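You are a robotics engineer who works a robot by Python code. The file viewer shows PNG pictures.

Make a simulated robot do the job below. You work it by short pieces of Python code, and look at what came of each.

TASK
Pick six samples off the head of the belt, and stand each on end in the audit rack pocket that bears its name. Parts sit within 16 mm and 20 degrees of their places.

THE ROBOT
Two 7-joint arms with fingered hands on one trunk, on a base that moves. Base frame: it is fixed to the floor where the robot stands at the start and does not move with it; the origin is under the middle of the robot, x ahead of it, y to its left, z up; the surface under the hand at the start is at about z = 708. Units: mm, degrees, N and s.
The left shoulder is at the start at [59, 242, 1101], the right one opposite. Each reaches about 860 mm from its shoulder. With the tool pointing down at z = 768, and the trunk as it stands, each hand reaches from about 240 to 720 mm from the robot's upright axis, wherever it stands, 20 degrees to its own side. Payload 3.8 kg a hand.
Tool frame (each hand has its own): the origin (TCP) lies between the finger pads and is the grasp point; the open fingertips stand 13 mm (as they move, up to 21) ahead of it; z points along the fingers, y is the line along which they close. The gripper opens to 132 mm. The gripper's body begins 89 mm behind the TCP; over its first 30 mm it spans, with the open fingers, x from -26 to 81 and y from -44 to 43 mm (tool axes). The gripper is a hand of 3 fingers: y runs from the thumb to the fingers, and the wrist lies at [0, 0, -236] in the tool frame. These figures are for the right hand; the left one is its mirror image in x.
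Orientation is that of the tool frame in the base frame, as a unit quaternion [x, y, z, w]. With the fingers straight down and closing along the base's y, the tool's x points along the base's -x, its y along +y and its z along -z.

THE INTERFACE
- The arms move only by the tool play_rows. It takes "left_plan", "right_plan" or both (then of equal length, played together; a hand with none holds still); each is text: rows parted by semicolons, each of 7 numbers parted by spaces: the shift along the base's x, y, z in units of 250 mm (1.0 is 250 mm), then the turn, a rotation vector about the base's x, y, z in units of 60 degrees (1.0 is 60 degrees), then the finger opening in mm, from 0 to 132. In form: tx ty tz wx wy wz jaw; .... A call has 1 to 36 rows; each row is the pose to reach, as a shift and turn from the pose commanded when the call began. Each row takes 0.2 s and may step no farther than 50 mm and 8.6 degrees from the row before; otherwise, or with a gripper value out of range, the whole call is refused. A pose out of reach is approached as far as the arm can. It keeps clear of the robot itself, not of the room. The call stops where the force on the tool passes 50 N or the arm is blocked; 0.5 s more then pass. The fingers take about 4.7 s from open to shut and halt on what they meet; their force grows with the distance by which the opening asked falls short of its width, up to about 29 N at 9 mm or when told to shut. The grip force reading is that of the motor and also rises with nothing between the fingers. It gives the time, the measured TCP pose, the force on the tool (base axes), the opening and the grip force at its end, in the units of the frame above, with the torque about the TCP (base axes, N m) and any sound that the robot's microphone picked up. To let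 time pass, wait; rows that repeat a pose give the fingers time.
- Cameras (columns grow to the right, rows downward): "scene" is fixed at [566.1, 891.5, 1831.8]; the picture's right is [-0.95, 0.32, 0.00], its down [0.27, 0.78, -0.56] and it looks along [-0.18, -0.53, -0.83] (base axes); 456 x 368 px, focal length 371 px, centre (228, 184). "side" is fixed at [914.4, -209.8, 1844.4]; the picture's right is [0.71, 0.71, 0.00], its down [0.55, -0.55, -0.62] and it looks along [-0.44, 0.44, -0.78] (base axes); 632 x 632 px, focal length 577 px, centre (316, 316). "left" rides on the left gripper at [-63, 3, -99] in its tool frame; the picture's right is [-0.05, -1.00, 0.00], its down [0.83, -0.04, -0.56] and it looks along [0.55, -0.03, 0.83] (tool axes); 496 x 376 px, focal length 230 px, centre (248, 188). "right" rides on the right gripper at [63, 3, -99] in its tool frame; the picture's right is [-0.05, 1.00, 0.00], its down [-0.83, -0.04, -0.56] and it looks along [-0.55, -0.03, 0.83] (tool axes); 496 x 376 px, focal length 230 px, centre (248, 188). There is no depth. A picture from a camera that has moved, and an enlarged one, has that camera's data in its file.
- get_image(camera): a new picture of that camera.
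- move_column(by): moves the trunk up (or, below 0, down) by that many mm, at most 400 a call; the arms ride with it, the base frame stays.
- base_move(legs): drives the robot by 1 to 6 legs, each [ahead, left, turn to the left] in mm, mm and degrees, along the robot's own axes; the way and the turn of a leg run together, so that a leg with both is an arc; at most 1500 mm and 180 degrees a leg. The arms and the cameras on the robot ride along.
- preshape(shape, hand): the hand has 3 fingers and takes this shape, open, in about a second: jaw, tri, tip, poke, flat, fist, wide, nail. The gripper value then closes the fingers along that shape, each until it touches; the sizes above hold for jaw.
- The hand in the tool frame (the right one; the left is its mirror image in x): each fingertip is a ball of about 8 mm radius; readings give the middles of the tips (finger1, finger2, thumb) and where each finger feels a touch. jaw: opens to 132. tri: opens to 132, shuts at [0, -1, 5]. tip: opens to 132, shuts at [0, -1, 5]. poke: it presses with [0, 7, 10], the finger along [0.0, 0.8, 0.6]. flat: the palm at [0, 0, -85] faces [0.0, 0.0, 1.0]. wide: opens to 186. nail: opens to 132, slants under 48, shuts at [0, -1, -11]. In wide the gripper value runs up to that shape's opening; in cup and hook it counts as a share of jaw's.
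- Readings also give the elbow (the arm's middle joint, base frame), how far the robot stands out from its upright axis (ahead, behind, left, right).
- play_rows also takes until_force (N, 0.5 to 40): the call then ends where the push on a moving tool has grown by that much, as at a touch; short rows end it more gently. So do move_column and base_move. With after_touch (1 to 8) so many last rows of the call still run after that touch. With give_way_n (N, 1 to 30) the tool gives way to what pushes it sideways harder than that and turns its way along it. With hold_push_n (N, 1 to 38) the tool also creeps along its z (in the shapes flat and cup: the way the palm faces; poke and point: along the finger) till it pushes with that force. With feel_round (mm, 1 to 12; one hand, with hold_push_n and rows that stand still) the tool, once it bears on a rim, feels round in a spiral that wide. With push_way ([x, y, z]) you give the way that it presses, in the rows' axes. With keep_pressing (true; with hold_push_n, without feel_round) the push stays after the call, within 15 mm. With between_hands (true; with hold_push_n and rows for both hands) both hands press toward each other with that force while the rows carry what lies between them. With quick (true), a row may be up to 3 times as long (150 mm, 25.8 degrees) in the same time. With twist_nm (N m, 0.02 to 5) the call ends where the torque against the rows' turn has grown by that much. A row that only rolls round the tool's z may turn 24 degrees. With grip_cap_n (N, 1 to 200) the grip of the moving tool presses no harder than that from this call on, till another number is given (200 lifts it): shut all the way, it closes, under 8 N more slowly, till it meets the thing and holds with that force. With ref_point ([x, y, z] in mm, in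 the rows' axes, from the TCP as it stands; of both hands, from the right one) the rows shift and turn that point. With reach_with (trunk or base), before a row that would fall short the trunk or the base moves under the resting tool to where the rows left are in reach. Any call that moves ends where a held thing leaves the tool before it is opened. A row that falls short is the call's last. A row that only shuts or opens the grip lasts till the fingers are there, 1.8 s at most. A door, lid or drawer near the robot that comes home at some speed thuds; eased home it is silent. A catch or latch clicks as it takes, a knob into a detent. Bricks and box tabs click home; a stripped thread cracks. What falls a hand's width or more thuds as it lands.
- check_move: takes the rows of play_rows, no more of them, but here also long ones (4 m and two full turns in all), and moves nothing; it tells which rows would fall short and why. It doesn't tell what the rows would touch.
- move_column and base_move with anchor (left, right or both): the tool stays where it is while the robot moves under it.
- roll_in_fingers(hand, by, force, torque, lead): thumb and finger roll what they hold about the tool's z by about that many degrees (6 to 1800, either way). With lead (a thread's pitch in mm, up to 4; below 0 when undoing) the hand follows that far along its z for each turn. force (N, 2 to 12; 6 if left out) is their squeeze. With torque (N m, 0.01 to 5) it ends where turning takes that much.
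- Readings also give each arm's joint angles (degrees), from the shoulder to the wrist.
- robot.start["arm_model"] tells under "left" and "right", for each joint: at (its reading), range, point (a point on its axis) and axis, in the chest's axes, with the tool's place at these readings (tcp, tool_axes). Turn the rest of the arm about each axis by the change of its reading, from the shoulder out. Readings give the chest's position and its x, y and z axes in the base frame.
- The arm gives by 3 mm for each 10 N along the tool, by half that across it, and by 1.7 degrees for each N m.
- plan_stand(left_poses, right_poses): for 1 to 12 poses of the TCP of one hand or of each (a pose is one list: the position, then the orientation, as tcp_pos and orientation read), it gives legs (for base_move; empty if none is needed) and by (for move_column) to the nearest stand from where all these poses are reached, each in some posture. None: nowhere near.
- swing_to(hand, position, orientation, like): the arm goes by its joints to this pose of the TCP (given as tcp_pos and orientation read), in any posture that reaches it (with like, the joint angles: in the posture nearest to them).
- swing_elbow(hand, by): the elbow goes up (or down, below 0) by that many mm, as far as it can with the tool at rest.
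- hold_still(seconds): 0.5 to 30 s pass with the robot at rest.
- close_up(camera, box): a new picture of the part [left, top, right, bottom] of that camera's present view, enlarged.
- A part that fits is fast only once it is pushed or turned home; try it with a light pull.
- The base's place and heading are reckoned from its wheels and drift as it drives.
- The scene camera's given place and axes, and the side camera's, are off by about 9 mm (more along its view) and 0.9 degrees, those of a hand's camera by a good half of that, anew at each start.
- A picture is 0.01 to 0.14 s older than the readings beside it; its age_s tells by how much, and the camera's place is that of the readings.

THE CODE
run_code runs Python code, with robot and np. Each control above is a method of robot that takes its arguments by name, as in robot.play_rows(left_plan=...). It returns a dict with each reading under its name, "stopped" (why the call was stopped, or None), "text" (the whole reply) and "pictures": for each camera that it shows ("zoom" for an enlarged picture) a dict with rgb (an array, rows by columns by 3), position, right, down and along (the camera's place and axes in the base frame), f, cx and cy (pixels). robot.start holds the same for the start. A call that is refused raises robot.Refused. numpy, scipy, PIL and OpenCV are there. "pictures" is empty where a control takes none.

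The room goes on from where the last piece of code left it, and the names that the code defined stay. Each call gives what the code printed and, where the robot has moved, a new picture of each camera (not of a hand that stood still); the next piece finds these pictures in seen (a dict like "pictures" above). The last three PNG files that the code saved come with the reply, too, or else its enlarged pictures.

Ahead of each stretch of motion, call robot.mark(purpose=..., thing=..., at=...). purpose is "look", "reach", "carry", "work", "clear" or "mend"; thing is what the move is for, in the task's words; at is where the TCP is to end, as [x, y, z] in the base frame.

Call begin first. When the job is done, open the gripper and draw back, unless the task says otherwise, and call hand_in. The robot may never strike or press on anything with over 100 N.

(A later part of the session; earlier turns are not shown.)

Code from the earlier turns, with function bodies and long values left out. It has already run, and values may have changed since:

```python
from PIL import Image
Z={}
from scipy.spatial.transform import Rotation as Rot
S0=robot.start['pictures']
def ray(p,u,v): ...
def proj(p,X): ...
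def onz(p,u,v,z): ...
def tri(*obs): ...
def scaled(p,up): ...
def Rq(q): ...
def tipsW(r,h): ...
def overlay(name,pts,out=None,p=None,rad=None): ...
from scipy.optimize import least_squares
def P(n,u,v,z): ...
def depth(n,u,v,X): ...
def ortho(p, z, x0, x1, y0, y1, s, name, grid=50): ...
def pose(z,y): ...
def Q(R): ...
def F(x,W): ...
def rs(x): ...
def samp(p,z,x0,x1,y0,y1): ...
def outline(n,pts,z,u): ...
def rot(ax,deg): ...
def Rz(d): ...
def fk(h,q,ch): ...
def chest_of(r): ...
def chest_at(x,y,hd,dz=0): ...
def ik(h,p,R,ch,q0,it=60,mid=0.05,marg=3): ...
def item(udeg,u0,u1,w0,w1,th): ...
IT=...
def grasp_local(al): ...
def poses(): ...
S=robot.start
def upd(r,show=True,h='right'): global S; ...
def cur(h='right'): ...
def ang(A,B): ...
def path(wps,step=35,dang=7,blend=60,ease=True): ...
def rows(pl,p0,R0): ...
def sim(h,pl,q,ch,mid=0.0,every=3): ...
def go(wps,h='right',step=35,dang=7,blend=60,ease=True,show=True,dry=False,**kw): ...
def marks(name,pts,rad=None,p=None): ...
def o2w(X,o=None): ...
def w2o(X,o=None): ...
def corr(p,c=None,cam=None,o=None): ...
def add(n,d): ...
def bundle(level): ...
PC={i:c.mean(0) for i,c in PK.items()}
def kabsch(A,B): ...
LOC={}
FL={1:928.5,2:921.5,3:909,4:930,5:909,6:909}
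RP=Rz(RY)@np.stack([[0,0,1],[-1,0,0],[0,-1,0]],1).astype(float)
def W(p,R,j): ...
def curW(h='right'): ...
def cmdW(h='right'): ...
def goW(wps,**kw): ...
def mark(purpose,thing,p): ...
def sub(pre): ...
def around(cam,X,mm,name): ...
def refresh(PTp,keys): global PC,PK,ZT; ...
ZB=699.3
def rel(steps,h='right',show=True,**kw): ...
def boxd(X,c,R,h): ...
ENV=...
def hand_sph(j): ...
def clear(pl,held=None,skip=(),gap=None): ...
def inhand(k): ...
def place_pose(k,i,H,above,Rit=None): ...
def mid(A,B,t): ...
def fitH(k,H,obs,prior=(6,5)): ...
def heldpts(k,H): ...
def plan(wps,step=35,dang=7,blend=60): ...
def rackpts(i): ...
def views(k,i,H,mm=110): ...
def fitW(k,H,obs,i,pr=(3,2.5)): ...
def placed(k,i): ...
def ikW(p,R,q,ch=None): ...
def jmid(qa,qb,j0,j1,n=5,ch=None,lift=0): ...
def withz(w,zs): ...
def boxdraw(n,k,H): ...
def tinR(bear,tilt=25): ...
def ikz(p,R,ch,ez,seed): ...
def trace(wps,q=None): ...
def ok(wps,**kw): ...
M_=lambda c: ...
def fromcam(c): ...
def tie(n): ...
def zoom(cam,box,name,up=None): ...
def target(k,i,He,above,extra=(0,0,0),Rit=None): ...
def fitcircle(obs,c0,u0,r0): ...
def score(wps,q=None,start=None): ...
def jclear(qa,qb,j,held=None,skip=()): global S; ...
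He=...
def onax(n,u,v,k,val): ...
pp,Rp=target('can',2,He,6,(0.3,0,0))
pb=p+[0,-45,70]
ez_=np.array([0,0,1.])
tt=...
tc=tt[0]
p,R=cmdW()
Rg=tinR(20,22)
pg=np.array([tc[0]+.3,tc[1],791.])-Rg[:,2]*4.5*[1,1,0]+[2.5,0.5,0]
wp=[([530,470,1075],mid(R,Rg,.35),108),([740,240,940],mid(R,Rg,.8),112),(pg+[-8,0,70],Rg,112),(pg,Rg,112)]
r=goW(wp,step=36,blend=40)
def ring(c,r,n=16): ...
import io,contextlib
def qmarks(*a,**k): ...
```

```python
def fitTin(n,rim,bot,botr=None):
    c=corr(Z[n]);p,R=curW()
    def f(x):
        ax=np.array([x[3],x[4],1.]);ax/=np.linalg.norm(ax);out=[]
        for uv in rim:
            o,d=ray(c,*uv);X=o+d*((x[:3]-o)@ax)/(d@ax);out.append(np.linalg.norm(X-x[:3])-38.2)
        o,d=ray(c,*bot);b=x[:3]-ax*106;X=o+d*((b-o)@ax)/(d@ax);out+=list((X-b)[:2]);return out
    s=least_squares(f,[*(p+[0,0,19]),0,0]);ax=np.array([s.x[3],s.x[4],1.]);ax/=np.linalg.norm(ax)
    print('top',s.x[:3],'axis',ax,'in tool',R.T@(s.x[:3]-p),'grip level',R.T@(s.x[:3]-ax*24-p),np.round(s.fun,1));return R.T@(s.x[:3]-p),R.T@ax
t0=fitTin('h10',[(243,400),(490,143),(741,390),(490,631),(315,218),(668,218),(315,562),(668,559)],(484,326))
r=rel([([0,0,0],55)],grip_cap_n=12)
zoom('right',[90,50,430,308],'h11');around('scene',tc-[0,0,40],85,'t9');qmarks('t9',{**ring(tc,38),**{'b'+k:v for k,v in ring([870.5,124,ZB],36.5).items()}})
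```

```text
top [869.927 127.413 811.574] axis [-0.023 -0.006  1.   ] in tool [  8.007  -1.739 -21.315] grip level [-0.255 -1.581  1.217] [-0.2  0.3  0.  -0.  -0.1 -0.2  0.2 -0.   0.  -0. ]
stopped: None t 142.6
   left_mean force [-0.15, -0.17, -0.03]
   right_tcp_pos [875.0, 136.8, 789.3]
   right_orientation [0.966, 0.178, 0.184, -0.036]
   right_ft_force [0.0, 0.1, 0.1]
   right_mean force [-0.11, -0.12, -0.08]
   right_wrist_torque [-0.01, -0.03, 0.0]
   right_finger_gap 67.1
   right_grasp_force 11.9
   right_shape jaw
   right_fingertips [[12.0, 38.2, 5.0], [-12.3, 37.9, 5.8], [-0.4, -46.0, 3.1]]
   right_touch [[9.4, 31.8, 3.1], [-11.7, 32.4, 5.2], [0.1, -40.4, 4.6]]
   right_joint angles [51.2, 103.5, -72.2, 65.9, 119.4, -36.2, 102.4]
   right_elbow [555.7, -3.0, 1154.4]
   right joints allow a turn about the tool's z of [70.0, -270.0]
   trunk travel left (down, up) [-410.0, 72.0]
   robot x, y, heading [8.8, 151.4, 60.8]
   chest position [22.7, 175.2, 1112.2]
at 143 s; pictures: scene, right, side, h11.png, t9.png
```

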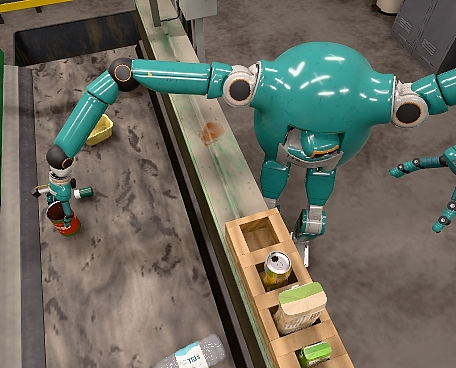

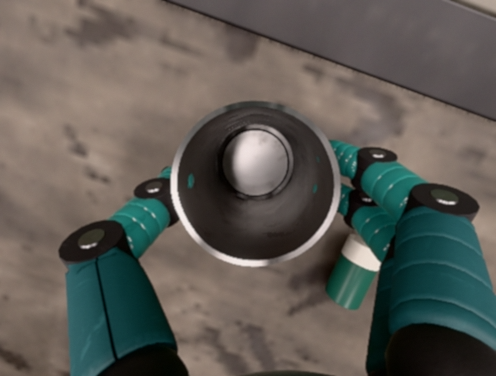

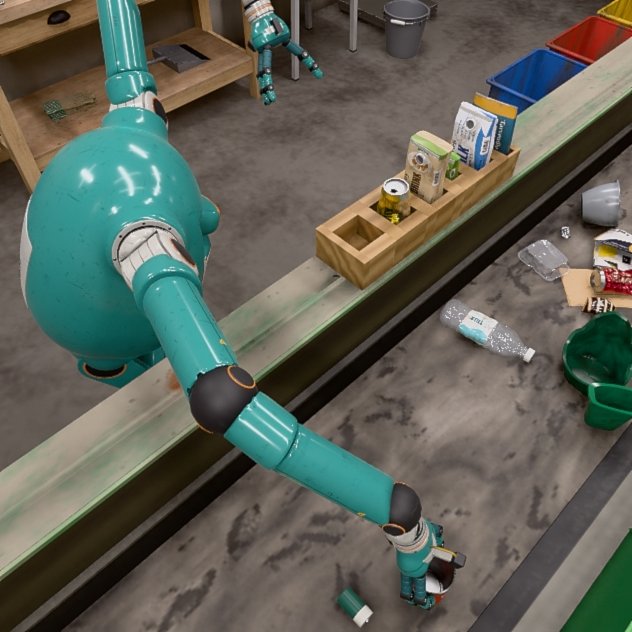

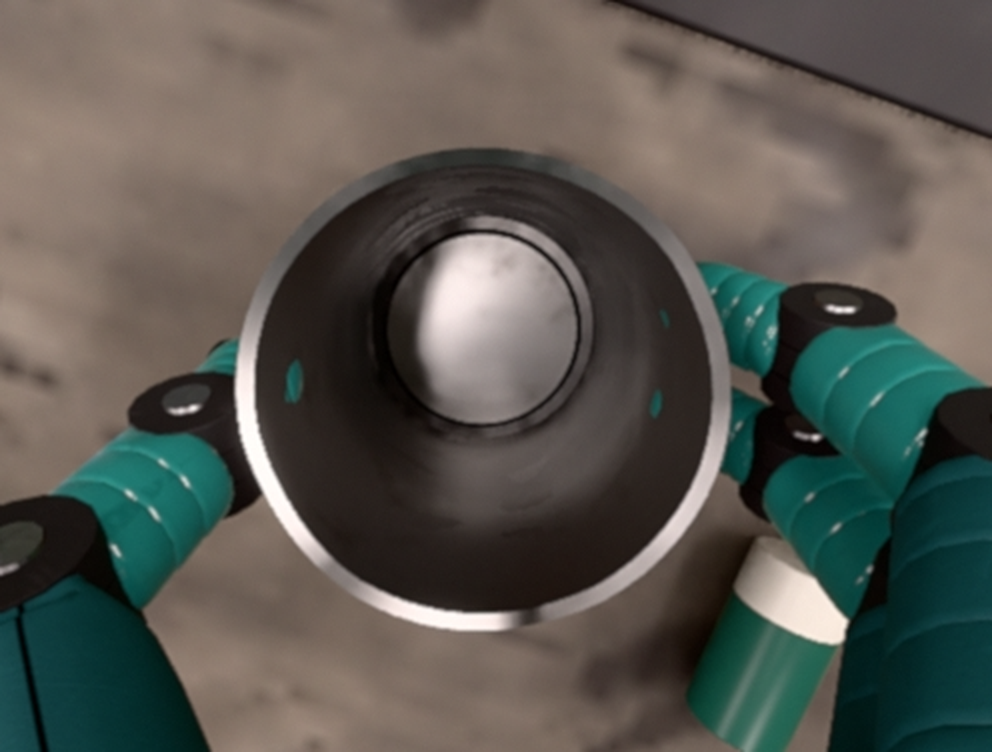

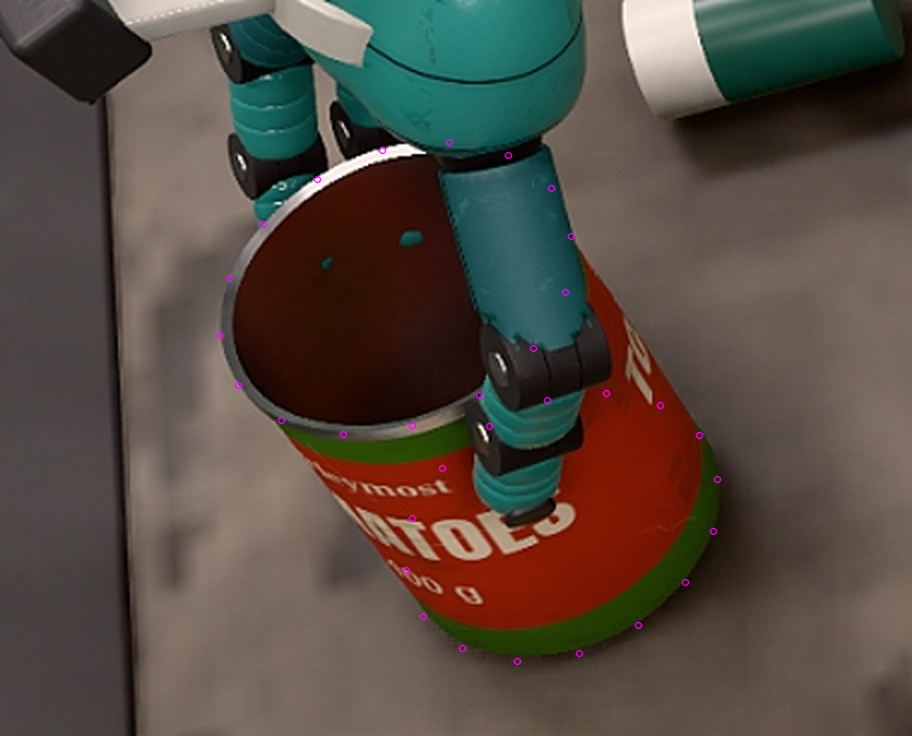

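```python
t1=fitTin('h11',[(234,400),(483,147),(733,392),(483,633),(307,220),(660,220),(307,564),(660,561)],(483,328))
IT['tin']=dict(L=110,W=76,T=76,c=None,R=None)
p,R=curW();axT=t1[1]-t0[1]+R.T@np.array([-0.01,0,1.]);axT/=np.linalg.norm(axT)
wT=np.array([0,-1.,0]);wT-=axT*(wT@axT);wT/=np.linalg.norm(wT)
H=(t1[0]-axT*55,np.stack([axT,wT,np.cross(axT,wT)],1))
pp,Rp=place_pose('tin',1,H,16);pp+=[2,-1,0];p,R=cmdW();print(pp,Rp)
pb=pp+[25,-15,22]
wp=[(p+[-5,5,75],R,55),([720,260,1000],mid(R,Rp,.35),55),([540,400,1115],mid(R,Rp,.75),55),(pb,Rp,55),(pp,Rp,55)]
print(*score(wp+[(pp-[0,0,76],Rp,55)]));clear(plan(wp,10,1.75,40),('tin',H),['tin'],70);clear(plan(wp+[(pp-[0,0,76],Rp,55)]),None,['tin'],100)
assert ok(wp+[(pp-[0,0,76],Rp,55)],step=34,blend=40)
```

```text
top [869.336 128.541 812.156] axis [-0.026  0.004  1.   ] in tool [  7.778  -3.159 -21.489] grip level [-0.546 -2.759  1.017] [-0.   0.1  0.1 -0.1 -0.2 -0.   0.2 -0.1  0.  -0. ]
[ 344.647  502.296 1088.466] [[ 0.027  1.    -0.008]
 [ 0.932 -0.022  0.362]
 [ 0.362 -0.018 -0.932]]
8 0.0 25 9 [ 93.  62. -39. 122.  85. -99. 139.] [ 547.  232. 1112.]
clearance {('hand', 'farrail'): (58.0, 0), ('item', 'farrail'): (40.6, 0), ('item', 'belt'): (6.7, 0), ('item', 'battery'): (50.1, 0), ('item', 'rack'): (15.9, 81), ('item', 'can'): (36.3, 81)}
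clearance {('hand', 'farrail'): (57.4, 0), ('hand', 'rack'): (5.2, 26), ('hand', 'can'): (56.5, 24)}
every row is in reach
at 143 s; pictures: scene, side
```

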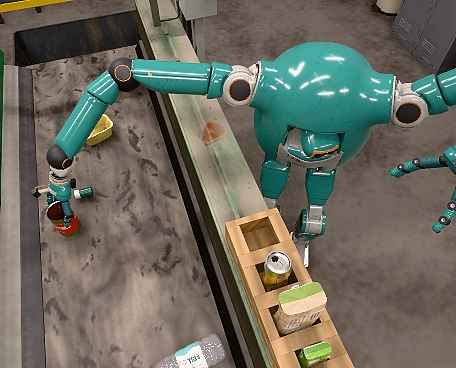

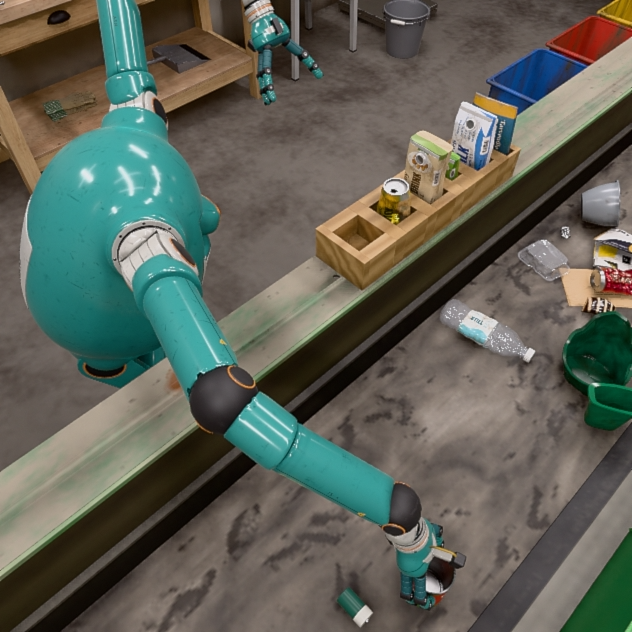

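```python
mark('carry','tomato tin',pp-[0,0,72])
r=goW(wp,step=34,blend=40)
p,R=curW();tp=p+R@(H[0]+H[1][:,0]*55);bt=p+R@(H[0]-H[1][:,0]*55)
pts={**ring(tp,38),**{'b'+k:v for k,v in ring(bt,36.5).items()},**rackpts(1)}
around('side',PC[1]+[0,0,55],90,'vS');qmarks('vS',pts)
around('left',PC[1]+[0,0,60],95,'vL');qmarks('vL',pts)
around('scene',PC[1]+[0,0,55],85,'vC');qmarks('vC',pts)
```

```text
stopped: None t 148.2
   right_tcp_pos [343.5, 504.2, 1088.2]
   right_orientation [0.699, 0.692, 0.123, -0.135]
   right_ft_force [0.3, 0.2, -0.8]
   right_wrist_torque [-0.02, -0.02, 0.0]
   right_finger_gap 67.0
   right_grasp_force 11.8
   right_shape jaw
   right_fingertips [[11.4, 37.7, 5.1], [-12.3, 37.9, 5.8], [-0.4, -46.0, 3.1]]
   right_touch [[9.1, 31.0, 4.5], [-11.3, 32.8, 5.5], [0.2, -40.2, 3.5]]
   right_joint angles [106.2, 64.3, -41.9, 115.2, 95.1, -100.9, 138.0]
   right_elbow [541.7, 237.1, 1171.9]
   right joints allow a turn about the tool's z of [30.0, -310.0]
   trunk travel left (down, up) [-410.0, 72.0]
   robot x, y, heading [8.8, 151.4, 60.8]
   chest position [22.0, 175.2, 1111.0]
err [ 1.2 -0.  -0.3] 0.24
at 148 s; pictures: scene, right, side, vS.png, vL.png, vC.png
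```

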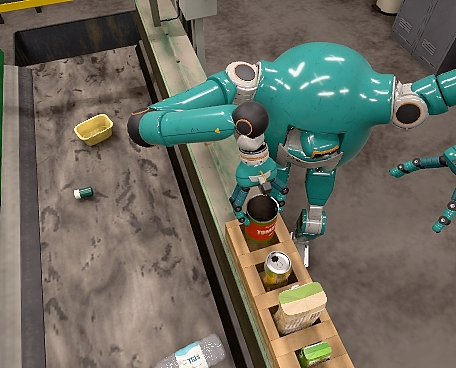

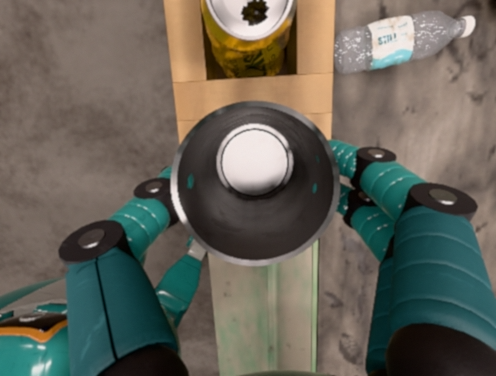

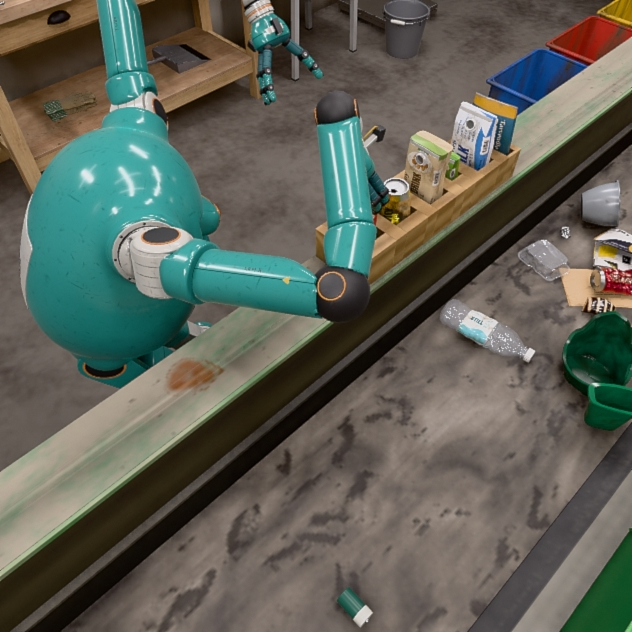

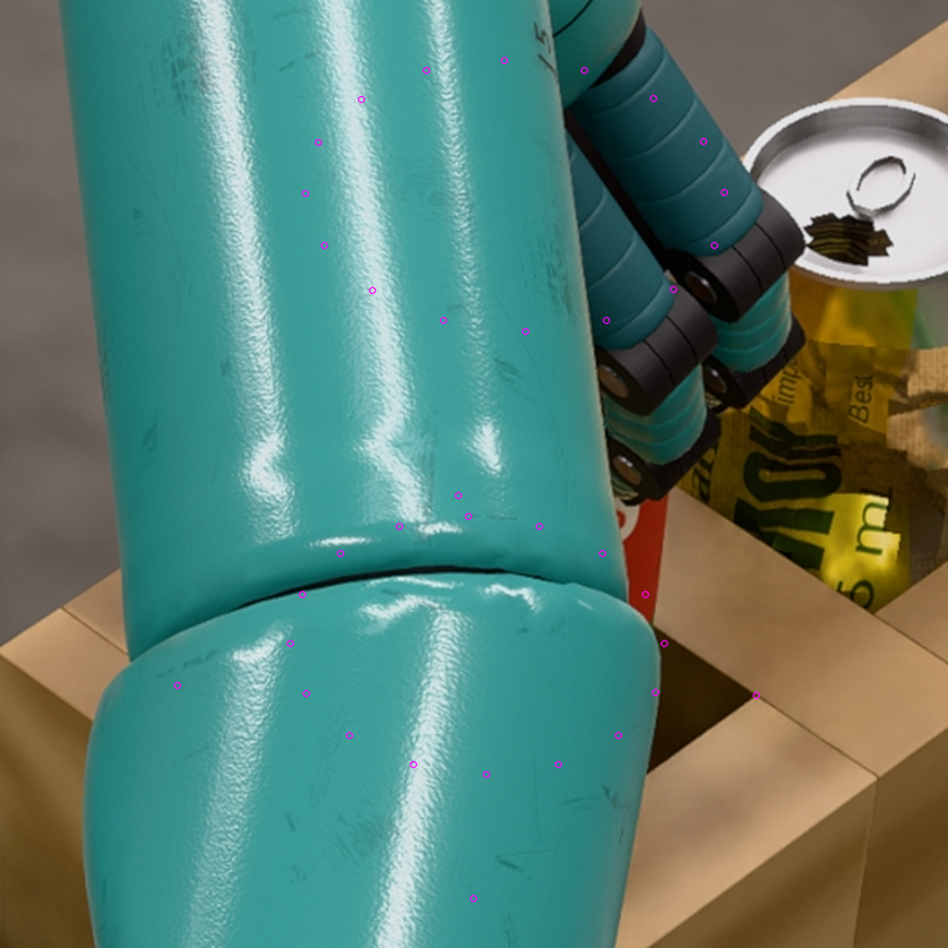

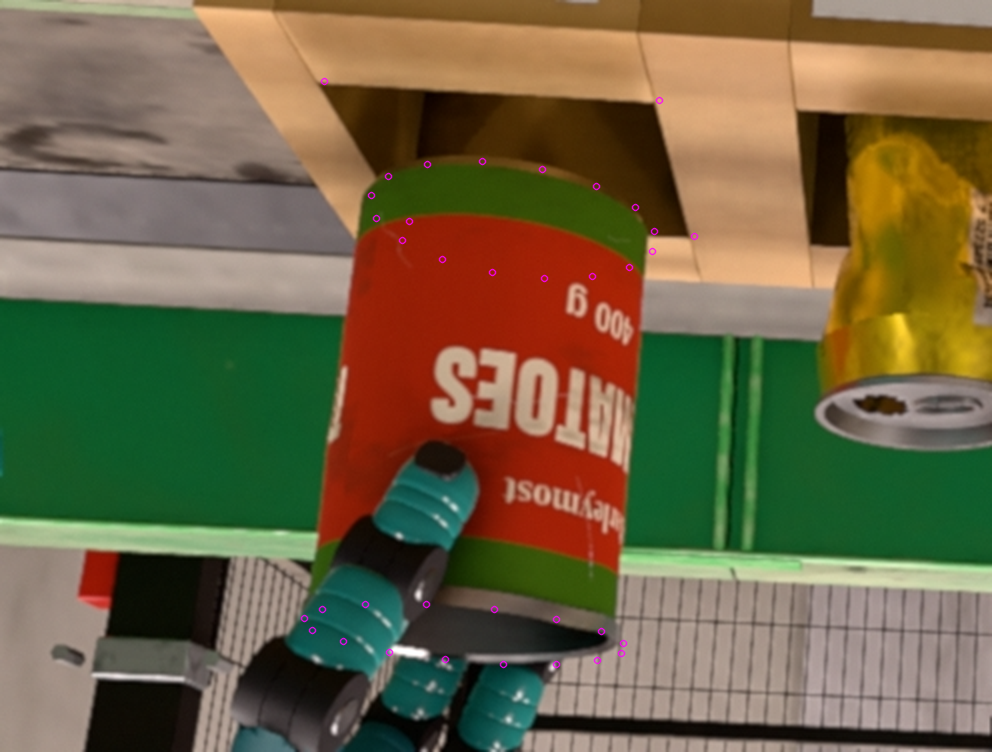

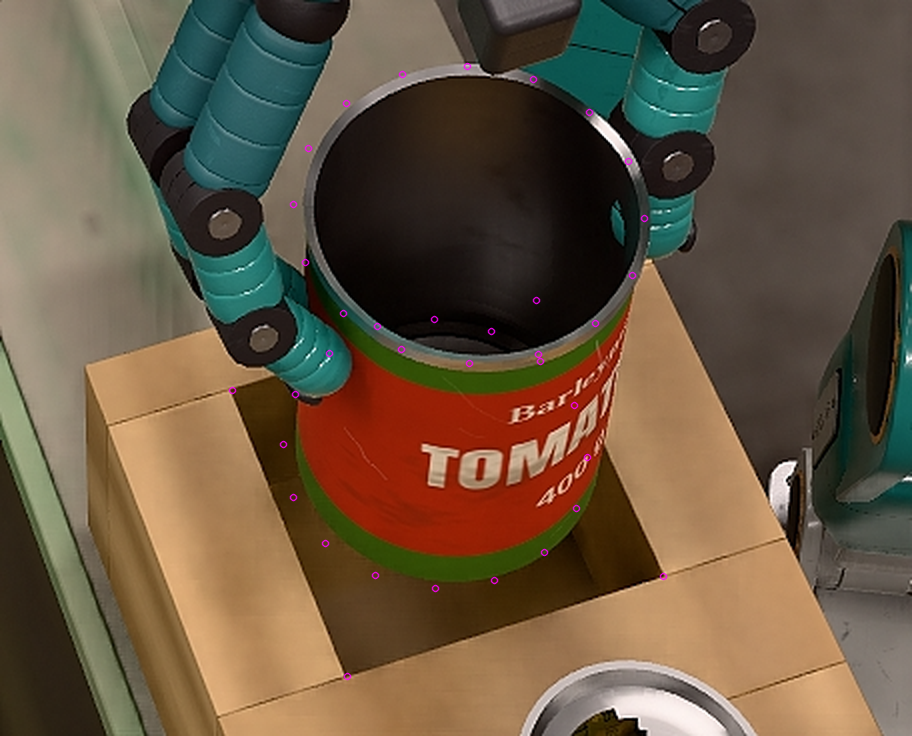

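```python
print(bt-PC[1])
p,R=cmdW();p=p+[-0.9,1.6,-9]
r=goW([(p,R,55),(p-[0,0,71],R,55)],step=5,blend=3,ease=False,until_force=3)
p,R=curW();print(p,'bottom z',(p+R@(H[0]-H[1][:,0]*55)))
around('scene',PC[1]+[0,0,30],80,'vC');around('left',PC[1]+[0,0,30],100,'vL');
```

```text
[ 3.093 -1.374 15.563]
stopped: stopped in row 16 (right hand): the force on the tool changed by as much as was asked; the commanded pose now lies on the row's line, as far along as the tool got t 151.9
   right_tcp_pos [340.8, 506.0, 1015.8]
   right_orientation [0.699, 0.692, 0.123, -0.135]
   right_ft_force [-1.1, 0.4, 1.3]
   right_wrist_torque [-0.03, -0.01, -0.02]
   right_finger_gap 67.0
   right_grasp_force 12.0
   right_shape jaw
   right_fingertips [[11.4, 37.7, 5.1], [-12.3, 37.9, 5.8], [-0.4, -46.0, 3.1]]
   right_touch [[8.3, 32.5, 5.7], [-12.0, 32.4, 5.6], [-0.4, -40.5, 3.9]]
   right_joint angles [97.5, 64.5, -44.6, 121.5, 87.6, -94.7, 139.6]
   right_elbow [548.6, 226.0, 1135.6]
   right joints allow a turn about the tool's z of [30.0, -310.0]
   trunk travel left (down, up) [-409.0, 72.0]
   robot x, y, heading [8.8, 151.4, 60.8]
   chest position [22.0, 175.0, 1111.0]
   stopped in row 16 (right hand) the force on the tool changed by as much as was asked; the commanded pose now lies on the row's line, as far along as the tool got
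err [-0.6  0.2  7.3] 0.24
[ 343.162  504.097 1015.8  ] bottom z [340.302 503.295 928.705]
at 152 s; pictures: scene, right, side, vC.png, vL.png
```

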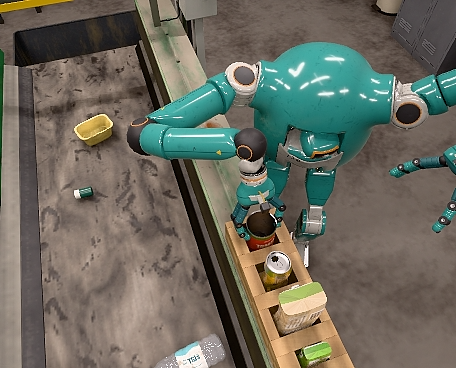

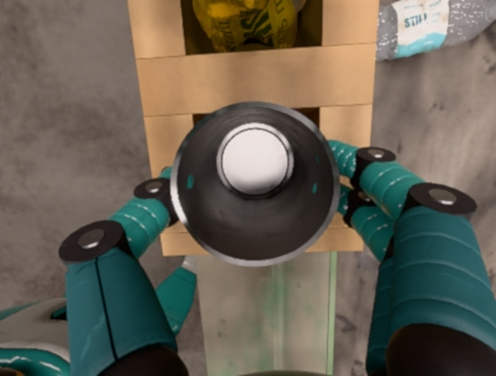

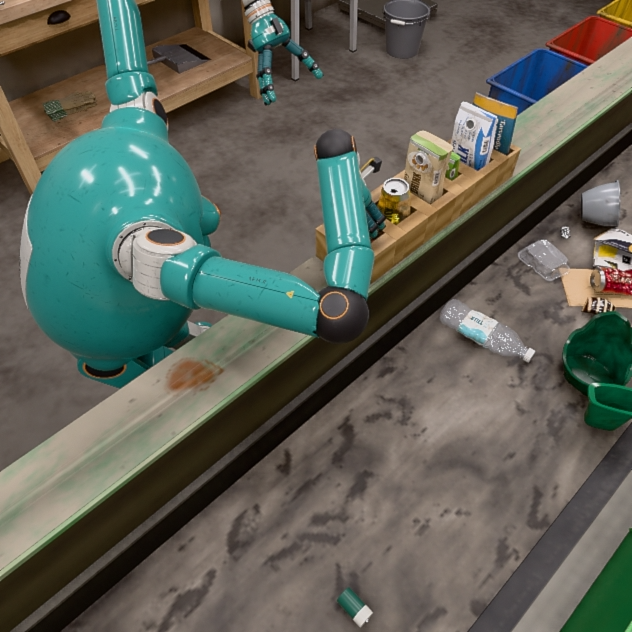

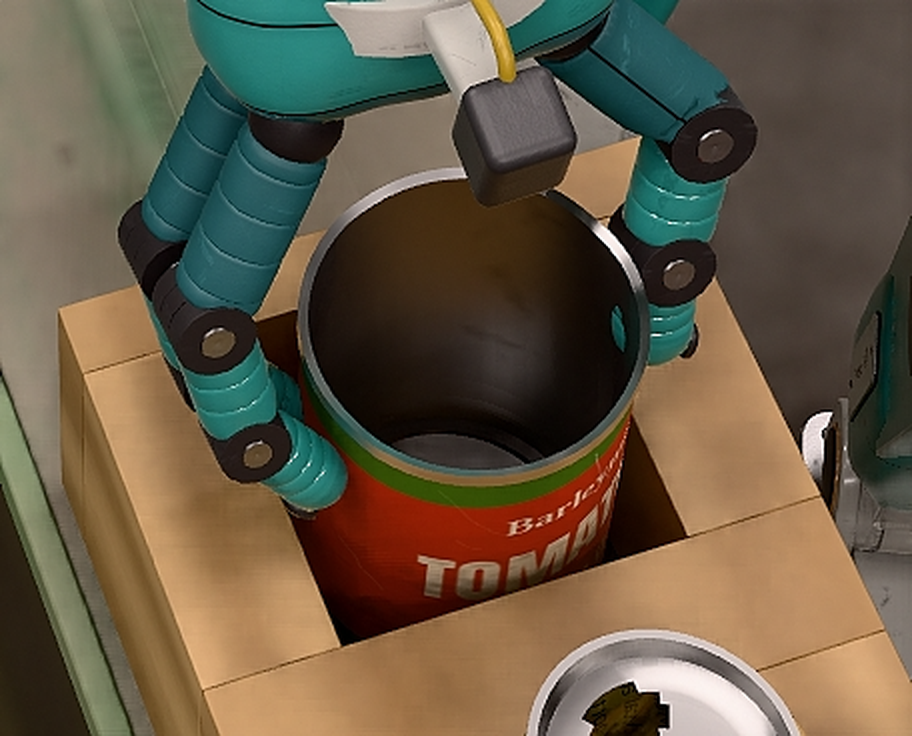

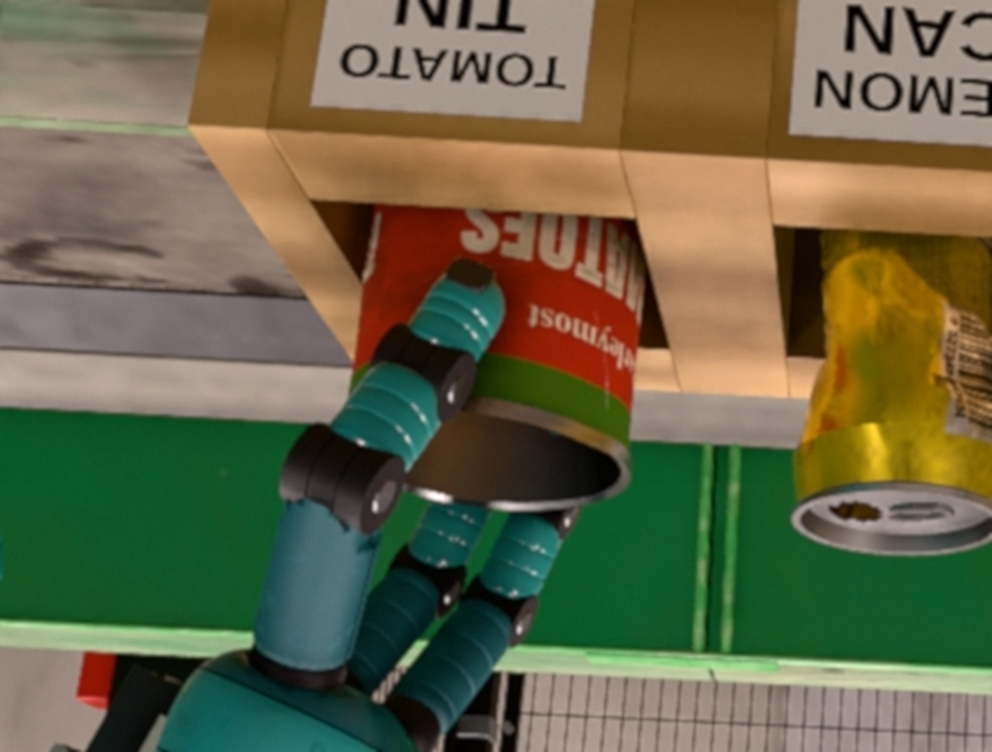

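```python
p,R=cmdW();placed('tin',1)
pe=np.array([500,350,1120.]);wp=[(p+[0,-25,85],R,120),(pe,Rz(-20)@R,132)]
mark('clear','tomato tin',pe)
r=rel([([0,0,0],104)],show=False);print(S['right_finger_gap'],S.get('right_touch'))
print(*score(wp));clear(plan(wp,10,1.75,30));assert ok(wp,step=30,blend=30)
r=goW(wp,step=30,blend=30)
zoom('side',[305,80,535,310],'f1')
q_=zoom('left',[135,70,480,260],'f2');Image.fromarray(q_['rgb'][::-1,::-1]).save('f2.png')
zoom('side',[430,80,530,180],'f3');
```

```text
103.0 None
12 0.0 10 7 [ 88. 106. -27. 120. 111. -95. 128.] [ 546.   12. 1214.]
clearance {('hand', 'rack'): (11.6, 0), ('hand', 'tin'): (6.8, 0), ('hand', 'can'): (56.1, 0)}
every row is in reach
stopped: None t 156.4
   right_tcp_pos [502.0, 353.6, 1121.5]
   right_orientation [0.809, 0.559, 0.143, -0.114]
   right_ft_force [0.0, 0.1, -0.1]
   right_wrist_torque [-0.01, -0.01, -0.03]
   right_finger_gap 130.9
   right_grasp_force 0.2
   right_shape jaw
   right_fingertips [[12.2, 74.2, 5.3], [-12.3, 74.6, 4.5], [-0.2, -74.6, 4.3]]
   right_joint angles [90.4, 106.2, -29.9, 119.2, 111.2, -94.6, 127.5]
   right_elbow [544.7, 9.1, 1214.4]
   right joints allow a turn about the tool's z of [40.0, -300.0]
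   trunk travel left (down, up) [-409.0, 72.0]
   robot x, y, heading [8.8, 151.4, 60.8]
   chest position [23.1, 174.3, 1110.2]
err [ 1.8 -1.   1.5] 0.36
at 156 s; pictures: scene, right, side, f1.png, f2.png, f3.png
```

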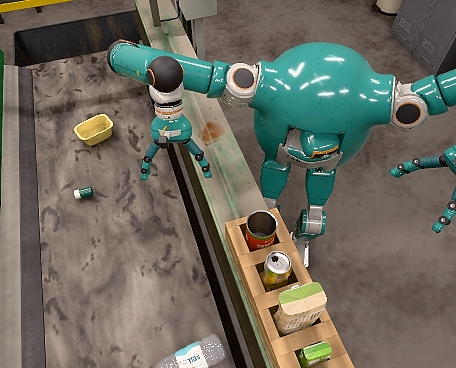

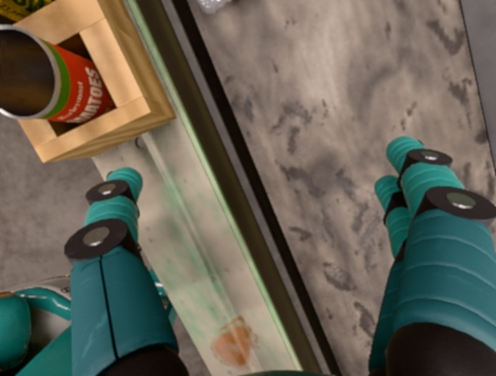

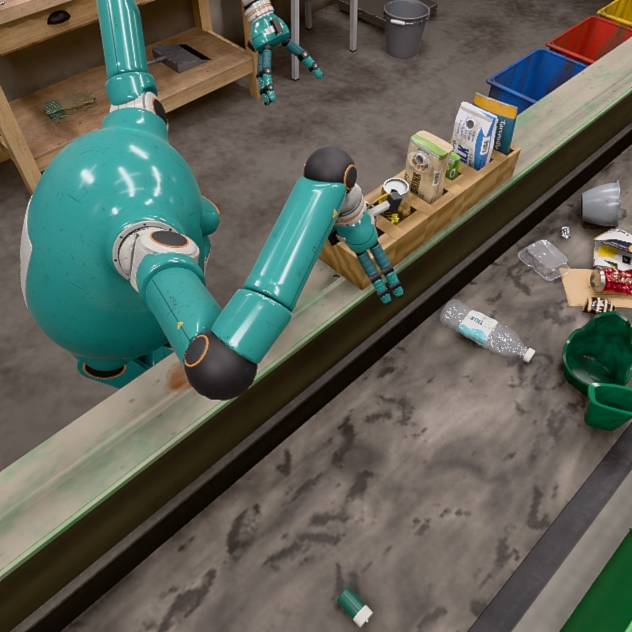

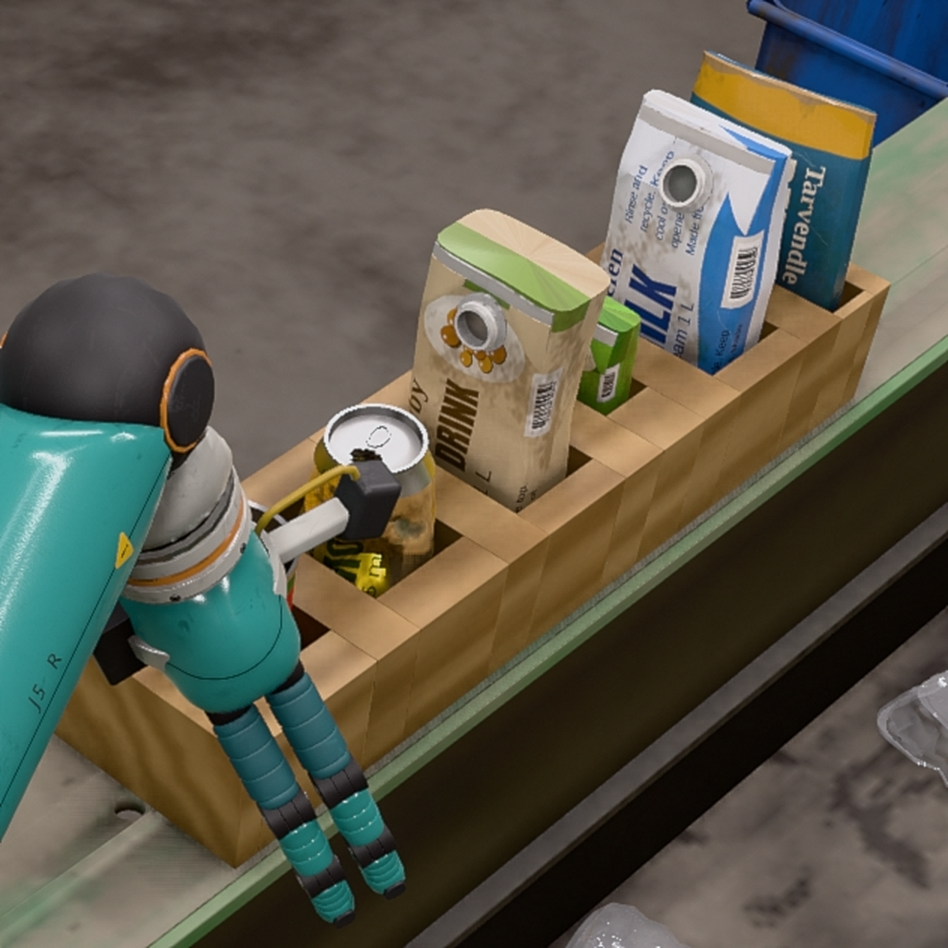

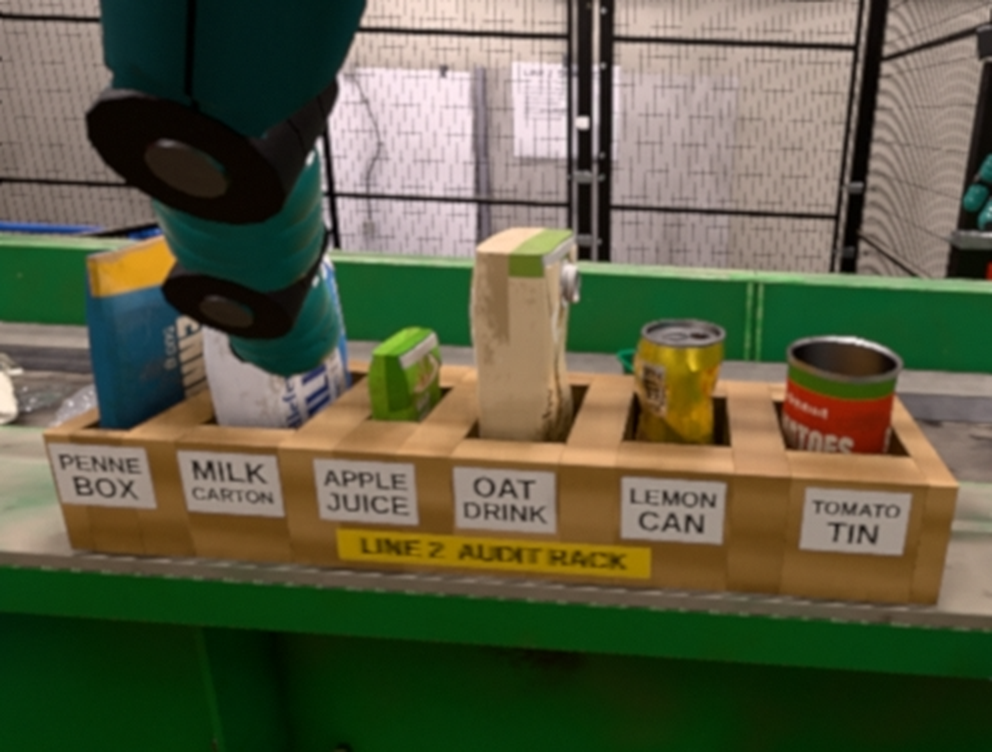

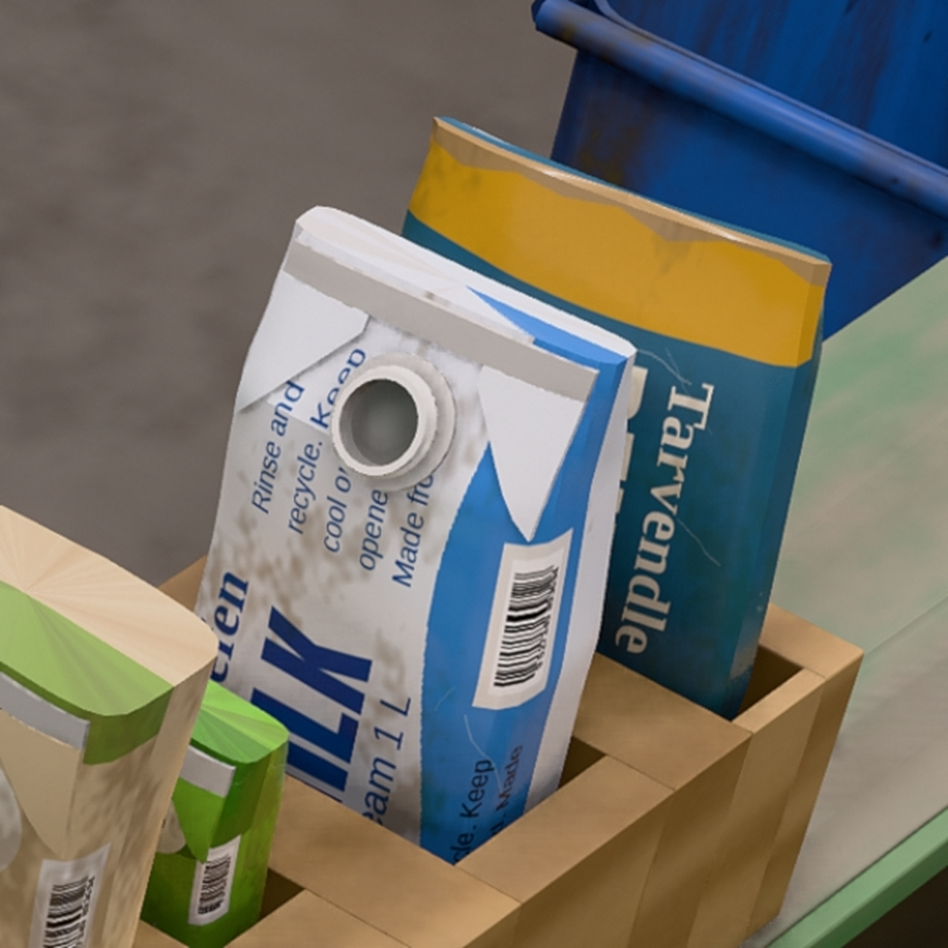

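```python
def final(k,i,obs):
    c0=np.array([*PC[i][:2],FL[i]+IT[k]['L']/2])
    def f(x):
        R=Rot.from_rotvec(np.radians(x[3:])).as_matrix()@RP;out=[]
        for n,d in obs.items():
            c=corr(Z[n])
            for m,uv in d.items():
                X=c0+x[:3]+R@LOC[k][k+'_'+m];out+=list((proj(c,X)-uv)*((X-c['position'])@c['along'])/c['f'])
        return out+list(x/[30,30,6,30,30,30])
    s=least_squares(f,np.zeros(6));print(k,'offset mm',s.x[:3].round(1),'turn deg',s.x[3:].round(1),'max res',np.abs(s.fun).max().round(1))
final('bag',6,{'f3':dict(c4=(436,117),c3=(831,264),y3=(812,362),y4=(409,209),s3=(719,565)),'f2':dict(c4=(904,495),y4=(899,455))})
final('milk',5,{'f3':dict(sp=(377,421),t3=(296,240),t4=(599,372),K1=(373,661),K2=(275,605))})
final('oat',3,{'f1':dict(sp=(473,326),t3=(553,315),t4=(436,245),K=(476,396))})
a=robot.get_image(camera='side')['pictures']['side']['rgb'];b=robot.get_image(camera='scene')['pictures']['scene']['rgb']
Image.fromarray((a//2+S0['side']['rgb']//2)).save('d1.png');Image.fromarray((b//2+S0['scene']['rgb']//2)).save('d2.png')
```

```text
bag offset mm [-3.9 -4.3 -0.5] turn deg [ 1.1 -1.7  1.4] max res 1.7
milk offset mm [ 1.3 -2.  -1.4] turn deg [ 0.  -1.2  0.4] max res 0.5
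oat offset mm [ 1.5 -3.7 -3.5] turn deg [-2.5  0.2  0.1] max res 1.2
at 156 s; pictures: d1.png, d2.png
```

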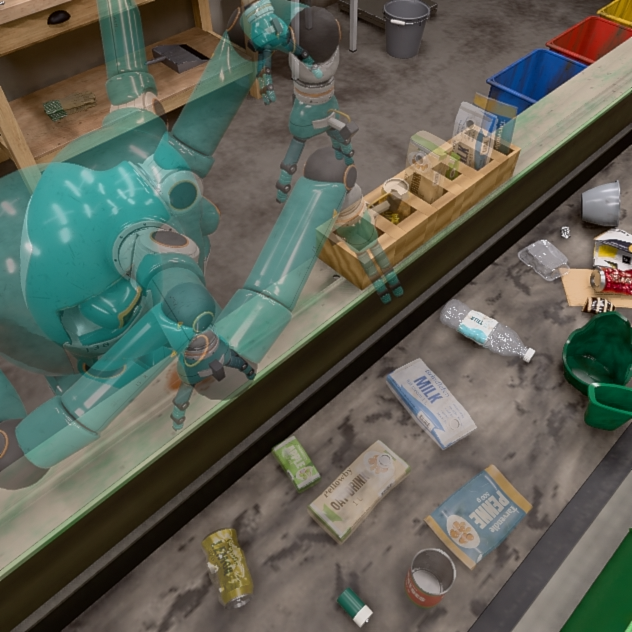

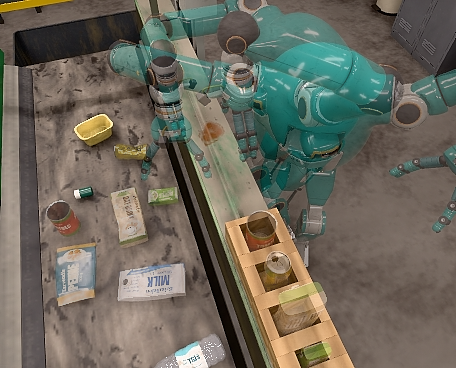

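Request:
hand_in()

```text
Handed in.
```

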